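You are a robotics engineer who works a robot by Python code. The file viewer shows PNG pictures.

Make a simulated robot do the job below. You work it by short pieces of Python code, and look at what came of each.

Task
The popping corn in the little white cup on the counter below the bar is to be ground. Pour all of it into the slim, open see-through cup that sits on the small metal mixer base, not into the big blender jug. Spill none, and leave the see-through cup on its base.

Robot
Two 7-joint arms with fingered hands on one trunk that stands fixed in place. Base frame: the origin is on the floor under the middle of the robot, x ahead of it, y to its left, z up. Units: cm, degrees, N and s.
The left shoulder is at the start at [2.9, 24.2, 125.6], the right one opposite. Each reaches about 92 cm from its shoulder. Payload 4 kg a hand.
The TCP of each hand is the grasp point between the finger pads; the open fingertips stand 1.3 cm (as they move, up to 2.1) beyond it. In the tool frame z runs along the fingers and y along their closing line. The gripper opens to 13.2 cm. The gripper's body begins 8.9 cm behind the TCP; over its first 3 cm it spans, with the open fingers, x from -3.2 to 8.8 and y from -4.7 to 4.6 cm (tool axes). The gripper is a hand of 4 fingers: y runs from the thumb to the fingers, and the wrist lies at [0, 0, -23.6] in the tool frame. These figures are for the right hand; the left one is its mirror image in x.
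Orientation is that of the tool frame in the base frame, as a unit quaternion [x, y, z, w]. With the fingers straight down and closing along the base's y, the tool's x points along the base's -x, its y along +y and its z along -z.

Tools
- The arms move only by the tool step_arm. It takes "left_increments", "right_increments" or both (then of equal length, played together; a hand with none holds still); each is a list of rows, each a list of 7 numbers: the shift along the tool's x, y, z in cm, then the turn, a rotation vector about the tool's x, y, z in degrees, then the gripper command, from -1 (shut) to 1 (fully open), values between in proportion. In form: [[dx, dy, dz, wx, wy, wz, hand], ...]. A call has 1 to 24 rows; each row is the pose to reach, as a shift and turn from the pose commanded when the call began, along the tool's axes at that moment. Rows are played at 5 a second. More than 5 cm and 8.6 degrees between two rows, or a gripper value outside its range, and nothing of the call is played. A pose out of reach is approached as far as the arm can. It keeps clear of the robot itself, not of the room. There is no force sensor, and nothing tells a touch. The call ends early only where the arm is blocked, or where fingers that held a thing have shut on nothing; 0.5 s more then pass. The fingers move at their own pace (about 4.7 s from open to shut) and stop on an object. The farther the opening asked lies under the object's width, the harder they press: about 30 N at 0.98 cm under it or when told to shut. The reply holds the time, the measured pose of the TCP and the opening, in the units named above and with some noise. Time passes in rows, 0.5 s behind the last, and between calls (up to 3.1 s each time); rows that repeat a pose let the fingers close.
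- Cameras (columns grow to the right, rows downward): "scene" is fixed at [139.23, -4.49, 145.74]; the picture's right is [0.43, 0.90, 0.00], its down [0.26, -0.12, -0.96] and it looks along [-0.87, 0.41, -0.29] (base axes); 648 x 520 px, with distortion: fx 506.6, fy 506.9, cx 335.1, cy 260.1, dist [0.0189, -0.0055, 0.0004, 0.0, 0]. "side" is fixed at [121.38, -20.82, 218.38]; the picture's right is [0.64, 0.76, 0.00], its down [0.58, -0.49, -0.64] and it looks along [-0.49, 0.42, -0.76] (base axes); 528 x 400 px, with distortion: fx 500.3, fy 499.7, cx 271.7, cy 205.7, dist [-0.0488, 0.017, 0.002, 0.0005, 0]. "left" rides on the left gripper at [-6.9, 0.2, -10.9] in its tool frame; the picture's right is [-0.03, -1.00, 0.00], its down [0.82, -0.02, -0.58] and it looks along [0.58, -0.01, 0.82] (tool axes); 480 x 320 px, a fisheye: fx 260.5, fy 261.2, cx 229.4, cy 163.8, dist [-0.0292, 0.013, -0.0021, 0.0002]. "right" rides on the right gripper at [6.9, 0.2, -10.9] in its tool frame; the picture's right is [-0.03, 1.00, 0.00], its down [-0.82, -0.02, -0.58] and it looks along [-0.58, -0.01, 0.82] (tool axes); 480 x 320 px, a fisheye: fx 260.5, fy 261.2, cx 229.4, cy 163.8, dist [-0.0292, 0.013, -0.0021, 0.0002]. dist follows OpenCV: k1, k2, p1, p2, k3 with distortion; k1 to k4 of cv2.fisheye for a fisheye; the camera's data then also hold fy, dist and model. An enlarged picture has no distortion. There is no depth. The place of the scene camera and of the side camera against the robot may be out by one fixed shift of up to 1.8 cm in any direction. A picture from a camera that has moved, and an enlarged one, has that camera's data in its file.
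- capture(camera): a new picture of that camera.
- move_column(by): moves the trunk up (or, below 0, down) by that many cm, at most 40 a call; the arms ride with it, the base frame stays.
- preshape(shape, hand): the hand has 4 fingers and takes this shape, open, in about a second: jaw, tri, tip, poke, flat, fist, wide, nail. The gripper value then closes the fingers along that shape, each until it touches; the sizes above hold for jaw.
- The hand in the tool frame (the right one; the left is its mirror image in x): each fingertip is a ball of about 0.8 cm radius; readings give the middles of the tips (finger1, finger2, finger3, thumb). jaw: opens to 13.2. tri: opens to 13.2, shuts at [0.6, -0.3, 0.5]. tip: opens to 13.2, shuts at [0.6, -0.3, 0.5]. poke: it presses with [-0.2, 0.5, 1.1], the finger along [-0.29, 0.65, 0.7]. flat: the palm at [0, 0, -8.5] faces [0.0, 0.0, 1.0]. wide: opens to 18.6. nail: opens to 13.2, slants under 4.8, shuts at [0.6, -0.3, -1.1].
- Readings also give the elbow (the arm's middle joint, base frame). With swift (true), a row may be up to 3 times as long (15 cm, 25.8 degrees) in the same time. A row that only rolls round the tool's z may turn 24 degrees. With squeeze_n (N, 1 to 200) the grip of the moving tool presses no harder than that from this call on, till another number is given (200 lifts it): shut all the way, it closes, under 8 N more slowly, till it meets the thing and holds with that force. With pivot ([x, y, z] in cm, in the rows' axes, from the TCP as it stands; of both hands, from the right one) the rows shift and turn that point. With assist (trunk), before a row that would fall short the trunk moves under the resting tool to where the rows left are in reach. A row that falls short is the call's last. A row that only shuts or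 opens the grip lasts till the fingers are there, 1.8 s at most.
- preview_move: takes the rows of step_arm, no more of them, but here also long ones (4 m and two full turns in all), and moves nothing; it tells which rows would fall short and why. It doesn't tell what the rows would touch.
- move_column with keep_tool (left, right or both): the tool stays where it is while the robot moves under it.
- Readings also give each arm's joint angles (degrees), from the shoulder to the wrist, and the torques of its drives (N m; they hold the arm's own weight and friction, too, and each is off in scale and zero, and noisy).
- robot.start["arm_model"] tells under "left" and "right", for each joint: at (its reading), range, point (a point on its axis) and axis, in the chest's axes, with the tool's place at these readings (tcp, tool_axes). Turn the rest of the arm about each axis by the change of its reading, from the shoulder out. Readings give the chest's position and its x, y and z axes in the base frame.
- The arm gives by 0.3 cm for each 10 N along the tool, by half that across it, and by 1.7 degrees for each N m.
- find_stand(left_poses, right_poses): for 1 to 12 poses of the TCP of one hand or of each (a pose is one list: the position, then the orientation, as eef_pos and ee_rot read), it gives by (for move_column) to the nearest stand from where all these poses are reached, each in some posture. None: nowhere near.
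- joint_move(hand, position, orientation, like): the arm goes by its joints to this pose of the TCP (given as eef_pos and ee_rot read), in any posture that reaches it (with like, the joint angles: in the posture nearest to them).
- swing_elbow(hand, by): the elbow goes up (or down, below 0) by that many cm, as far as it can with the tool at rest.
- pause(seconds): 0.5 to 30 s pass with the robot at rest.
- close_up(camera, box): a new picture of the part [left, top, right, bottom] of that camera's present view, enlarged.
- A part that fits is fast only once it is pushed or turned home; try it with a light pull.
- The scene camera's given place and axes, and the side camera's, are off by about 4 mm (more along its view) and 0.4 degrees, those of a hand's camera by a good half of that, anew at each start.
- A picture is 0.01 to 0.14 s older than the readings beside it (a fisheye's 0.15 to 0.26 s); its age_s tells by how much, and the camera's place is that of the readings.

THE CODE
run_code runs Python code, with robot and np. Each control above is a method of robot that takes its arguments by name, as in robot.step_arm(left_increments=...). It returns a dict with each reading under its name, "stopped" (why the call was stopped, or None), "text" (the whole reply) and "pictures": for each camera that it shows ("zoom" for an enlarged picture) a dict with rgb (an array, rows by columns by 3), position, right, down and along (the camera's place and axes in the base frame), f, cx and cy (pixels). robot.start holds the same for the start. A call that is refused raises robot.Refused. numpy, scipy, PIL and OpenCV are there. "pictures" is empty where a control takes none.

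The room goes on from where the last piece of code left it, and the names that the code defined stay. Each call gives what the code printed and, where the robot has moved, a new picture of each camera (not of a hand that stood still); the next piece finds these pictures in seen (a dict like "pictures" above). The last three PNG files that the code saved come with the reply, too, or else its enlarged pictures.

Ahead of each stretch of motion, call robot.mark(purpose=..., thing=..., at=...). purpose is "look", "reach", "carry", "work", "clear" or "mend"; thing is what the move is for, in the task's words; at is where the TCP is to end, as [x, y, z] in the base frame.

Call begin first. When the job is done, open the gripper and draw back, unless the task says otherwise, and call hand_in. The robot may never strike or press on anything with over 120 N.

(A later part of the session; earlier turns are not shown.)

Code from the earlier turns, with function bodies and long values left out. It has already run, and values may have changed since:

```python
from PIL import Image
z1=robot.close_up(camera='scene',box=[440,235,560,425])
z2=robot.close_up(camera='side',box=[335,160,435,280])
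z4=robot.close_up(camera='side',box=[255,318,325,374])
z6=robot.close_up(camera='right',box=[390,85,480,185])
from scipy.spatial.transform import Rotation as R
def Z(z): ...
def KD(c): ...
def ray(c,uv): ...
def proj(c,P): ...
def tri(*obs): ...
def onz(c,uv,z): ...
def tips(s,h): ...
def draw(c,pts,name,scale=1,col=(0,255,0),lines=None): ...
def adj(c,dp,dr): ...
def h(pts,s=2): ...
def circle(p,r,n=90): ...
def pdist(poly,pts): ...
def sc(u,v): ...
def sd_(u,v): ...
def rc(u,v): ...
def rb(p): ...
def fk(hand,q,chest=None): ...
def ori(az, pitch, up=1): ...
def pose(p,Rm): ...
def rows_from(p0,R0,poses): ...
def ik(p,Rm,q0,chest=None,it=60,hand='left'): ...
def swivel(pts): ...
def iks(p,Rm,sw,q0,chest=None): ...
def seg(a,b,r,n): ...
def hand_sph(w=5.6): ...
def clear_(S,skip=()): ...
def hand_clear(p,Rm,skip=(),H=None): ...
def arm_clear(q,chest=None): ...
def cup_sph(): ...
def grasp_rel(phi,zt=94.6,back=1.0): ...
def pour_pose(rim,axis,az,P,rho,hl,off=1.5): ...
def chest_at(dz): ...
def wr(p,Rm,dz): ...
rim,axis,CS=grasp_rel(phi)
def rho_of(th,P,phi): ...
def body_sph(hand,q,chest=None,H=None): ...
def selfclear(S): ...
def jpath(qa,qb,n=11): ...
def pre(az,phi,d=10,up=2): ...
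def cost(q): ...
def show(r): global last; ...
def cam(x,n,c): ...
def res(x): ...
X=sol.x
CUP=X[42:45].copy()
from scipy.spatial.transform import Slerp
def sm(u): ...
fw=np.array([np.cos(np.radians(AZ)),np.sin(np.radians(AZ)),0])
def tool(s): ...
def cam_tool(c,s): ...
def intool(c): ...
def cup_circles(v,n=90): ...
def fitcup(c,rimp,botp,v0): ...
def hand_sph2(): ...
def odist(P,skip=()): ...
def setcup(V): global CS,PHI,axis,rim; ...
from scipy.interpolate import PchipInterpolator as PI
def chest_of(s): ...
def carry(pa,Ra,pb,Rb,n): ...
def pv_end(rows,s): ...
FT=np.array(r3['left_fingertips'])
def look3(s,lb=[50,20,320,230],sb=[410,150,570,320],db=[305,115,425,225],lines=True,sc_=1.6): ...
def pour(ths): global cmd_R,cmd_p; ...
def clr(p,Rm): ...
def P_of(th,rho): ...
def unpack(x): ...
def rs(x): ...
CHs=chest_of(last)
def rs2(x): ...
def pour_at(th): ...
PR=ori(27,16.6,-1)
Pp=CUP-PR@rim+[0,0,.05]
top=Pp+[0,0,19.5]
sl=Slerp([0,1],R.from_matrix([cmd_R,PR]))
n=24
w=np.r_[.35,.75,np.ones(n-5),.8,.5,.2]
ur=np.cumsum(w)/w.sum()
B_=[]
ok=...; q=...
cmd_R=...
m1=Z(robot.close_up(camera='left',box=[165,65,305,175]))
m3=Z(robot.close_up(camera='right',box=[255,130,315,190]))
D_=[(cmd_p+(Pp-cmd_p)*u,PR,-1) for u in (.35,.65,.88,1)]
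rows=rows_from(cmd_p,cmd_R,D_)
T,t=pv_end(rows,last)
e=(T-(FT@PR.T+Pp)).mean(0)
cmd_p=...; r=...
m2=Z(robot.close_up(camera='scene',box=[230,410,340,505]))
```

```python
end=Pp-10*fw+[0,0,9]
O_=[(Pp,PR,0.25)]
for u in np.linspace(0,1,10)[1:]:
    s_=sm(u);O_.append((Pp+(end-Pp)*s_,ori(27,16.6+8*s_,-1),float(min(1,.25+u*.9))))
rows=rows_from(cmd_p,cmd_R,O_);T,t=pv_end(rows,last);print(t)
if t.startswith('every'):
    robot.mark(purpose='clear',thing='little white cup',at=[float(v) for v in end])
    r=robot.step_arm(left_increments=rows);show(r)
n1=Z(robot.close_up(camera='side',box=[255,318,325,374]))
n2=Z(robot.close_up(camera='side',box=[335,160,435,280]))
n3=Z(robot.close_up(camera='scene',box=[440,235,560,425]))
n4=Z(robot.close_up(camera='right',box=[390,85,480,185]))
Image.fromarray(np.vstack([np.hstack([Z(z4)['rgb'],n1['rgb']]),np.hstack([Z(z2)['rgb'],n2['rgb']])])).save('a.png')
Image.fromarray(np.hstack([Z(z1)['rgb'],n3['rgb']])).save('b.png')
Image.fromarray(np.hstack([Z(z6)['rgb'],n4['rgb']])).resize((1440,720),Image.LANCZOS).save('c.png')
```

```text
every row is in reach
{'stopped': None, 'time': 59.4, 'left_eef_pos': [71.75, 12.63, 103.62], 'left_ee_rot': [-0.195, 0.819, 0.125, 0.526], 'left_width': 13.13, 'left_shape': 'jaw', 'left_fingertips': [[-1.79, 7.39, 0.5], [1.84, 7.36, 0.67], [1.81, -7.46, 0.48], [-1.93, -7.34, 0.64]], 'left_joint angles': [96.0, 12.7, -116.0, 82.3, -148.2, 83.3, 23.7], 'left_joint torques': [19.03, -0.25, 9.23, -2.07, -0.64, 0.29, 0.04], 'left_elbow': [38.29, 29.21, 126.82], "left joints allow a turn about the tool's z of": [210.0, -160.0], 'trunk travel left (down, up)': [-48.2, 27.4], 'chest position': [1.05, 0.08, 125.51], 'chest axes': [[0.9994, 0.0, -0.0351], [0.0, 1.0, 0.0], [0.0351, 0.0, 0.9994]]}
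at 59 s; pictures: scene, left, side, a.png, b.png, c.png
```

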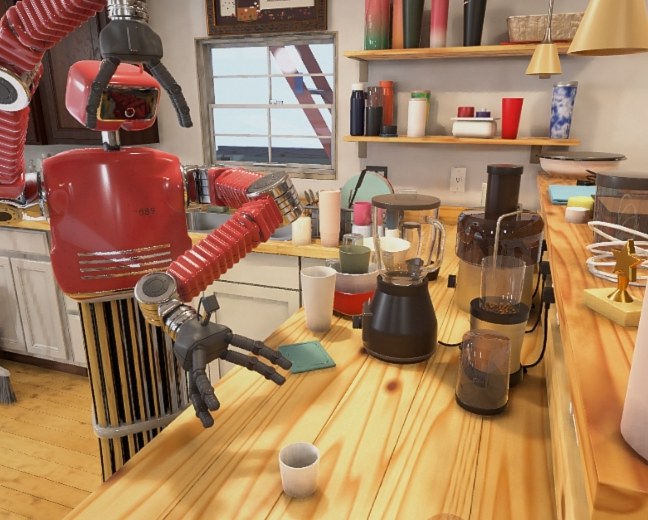

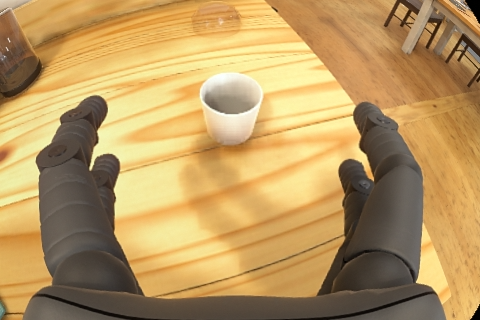

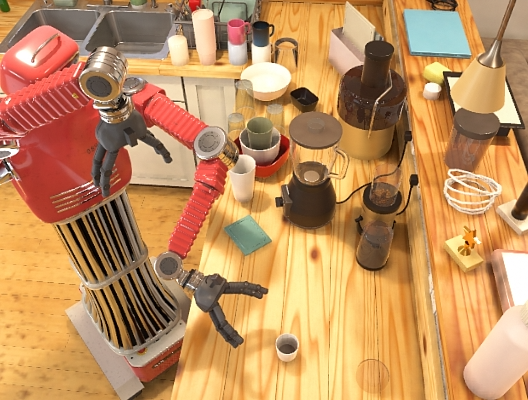

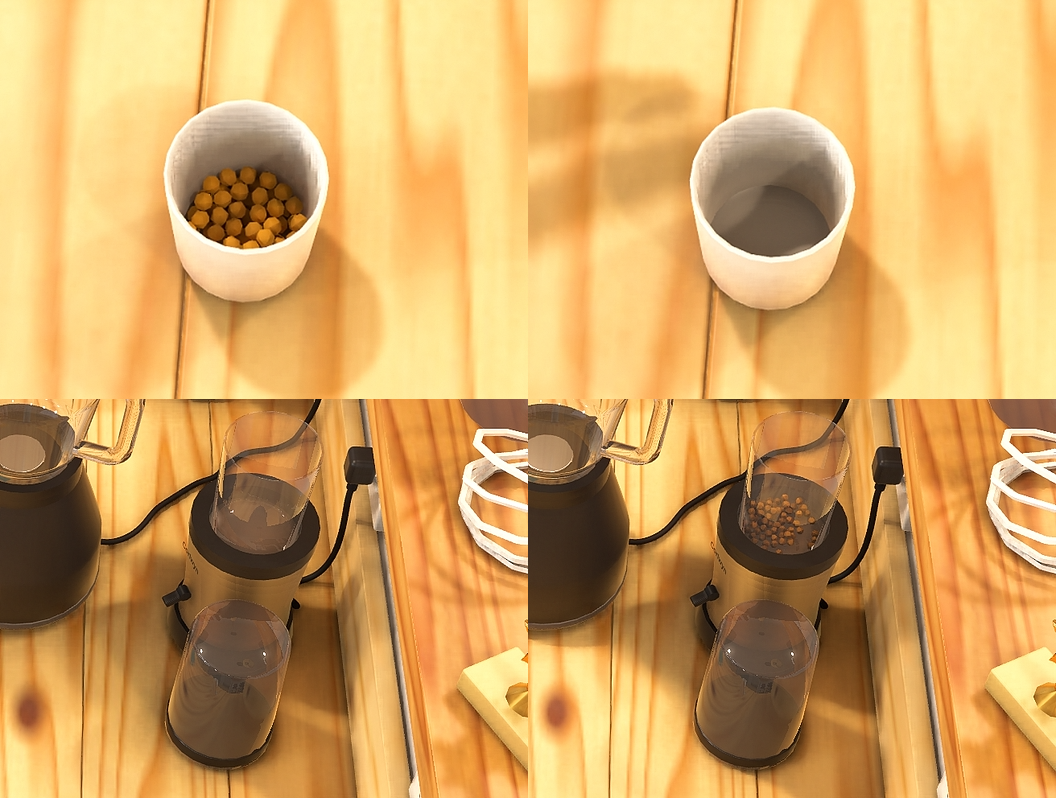

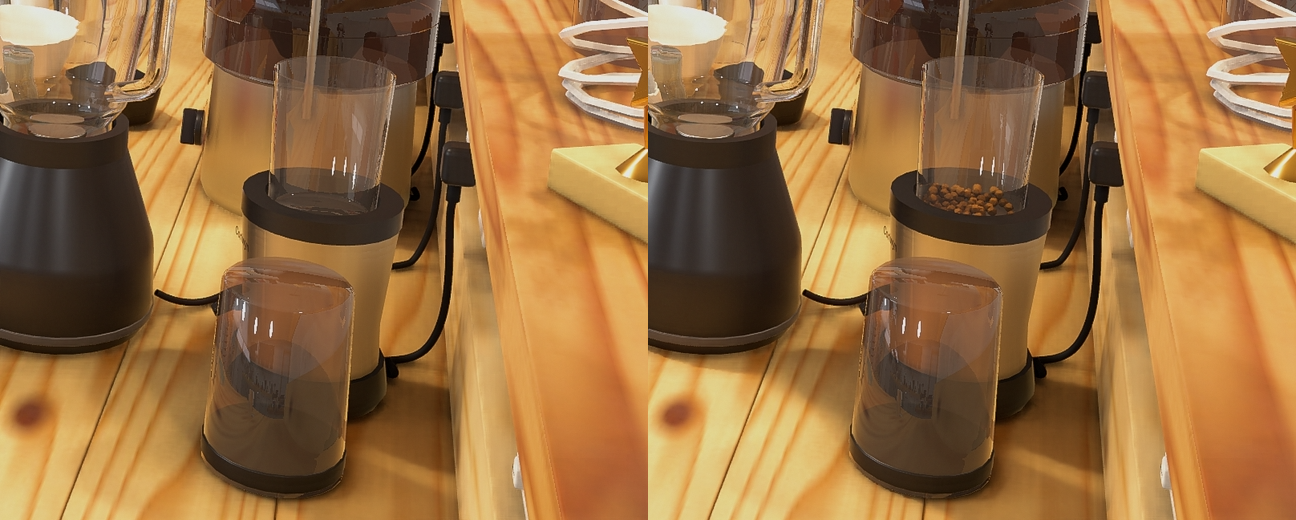

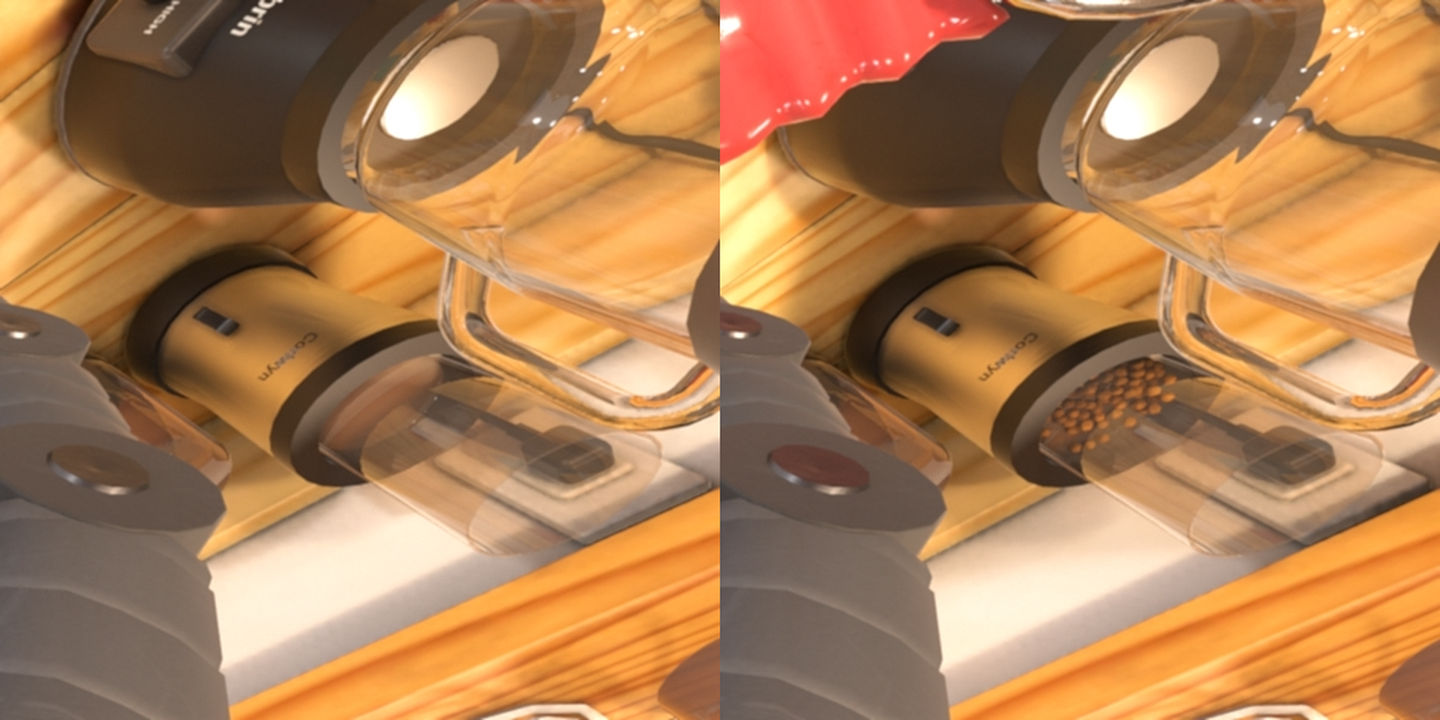

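Request:
hand_in()

```text
Handed in.
```

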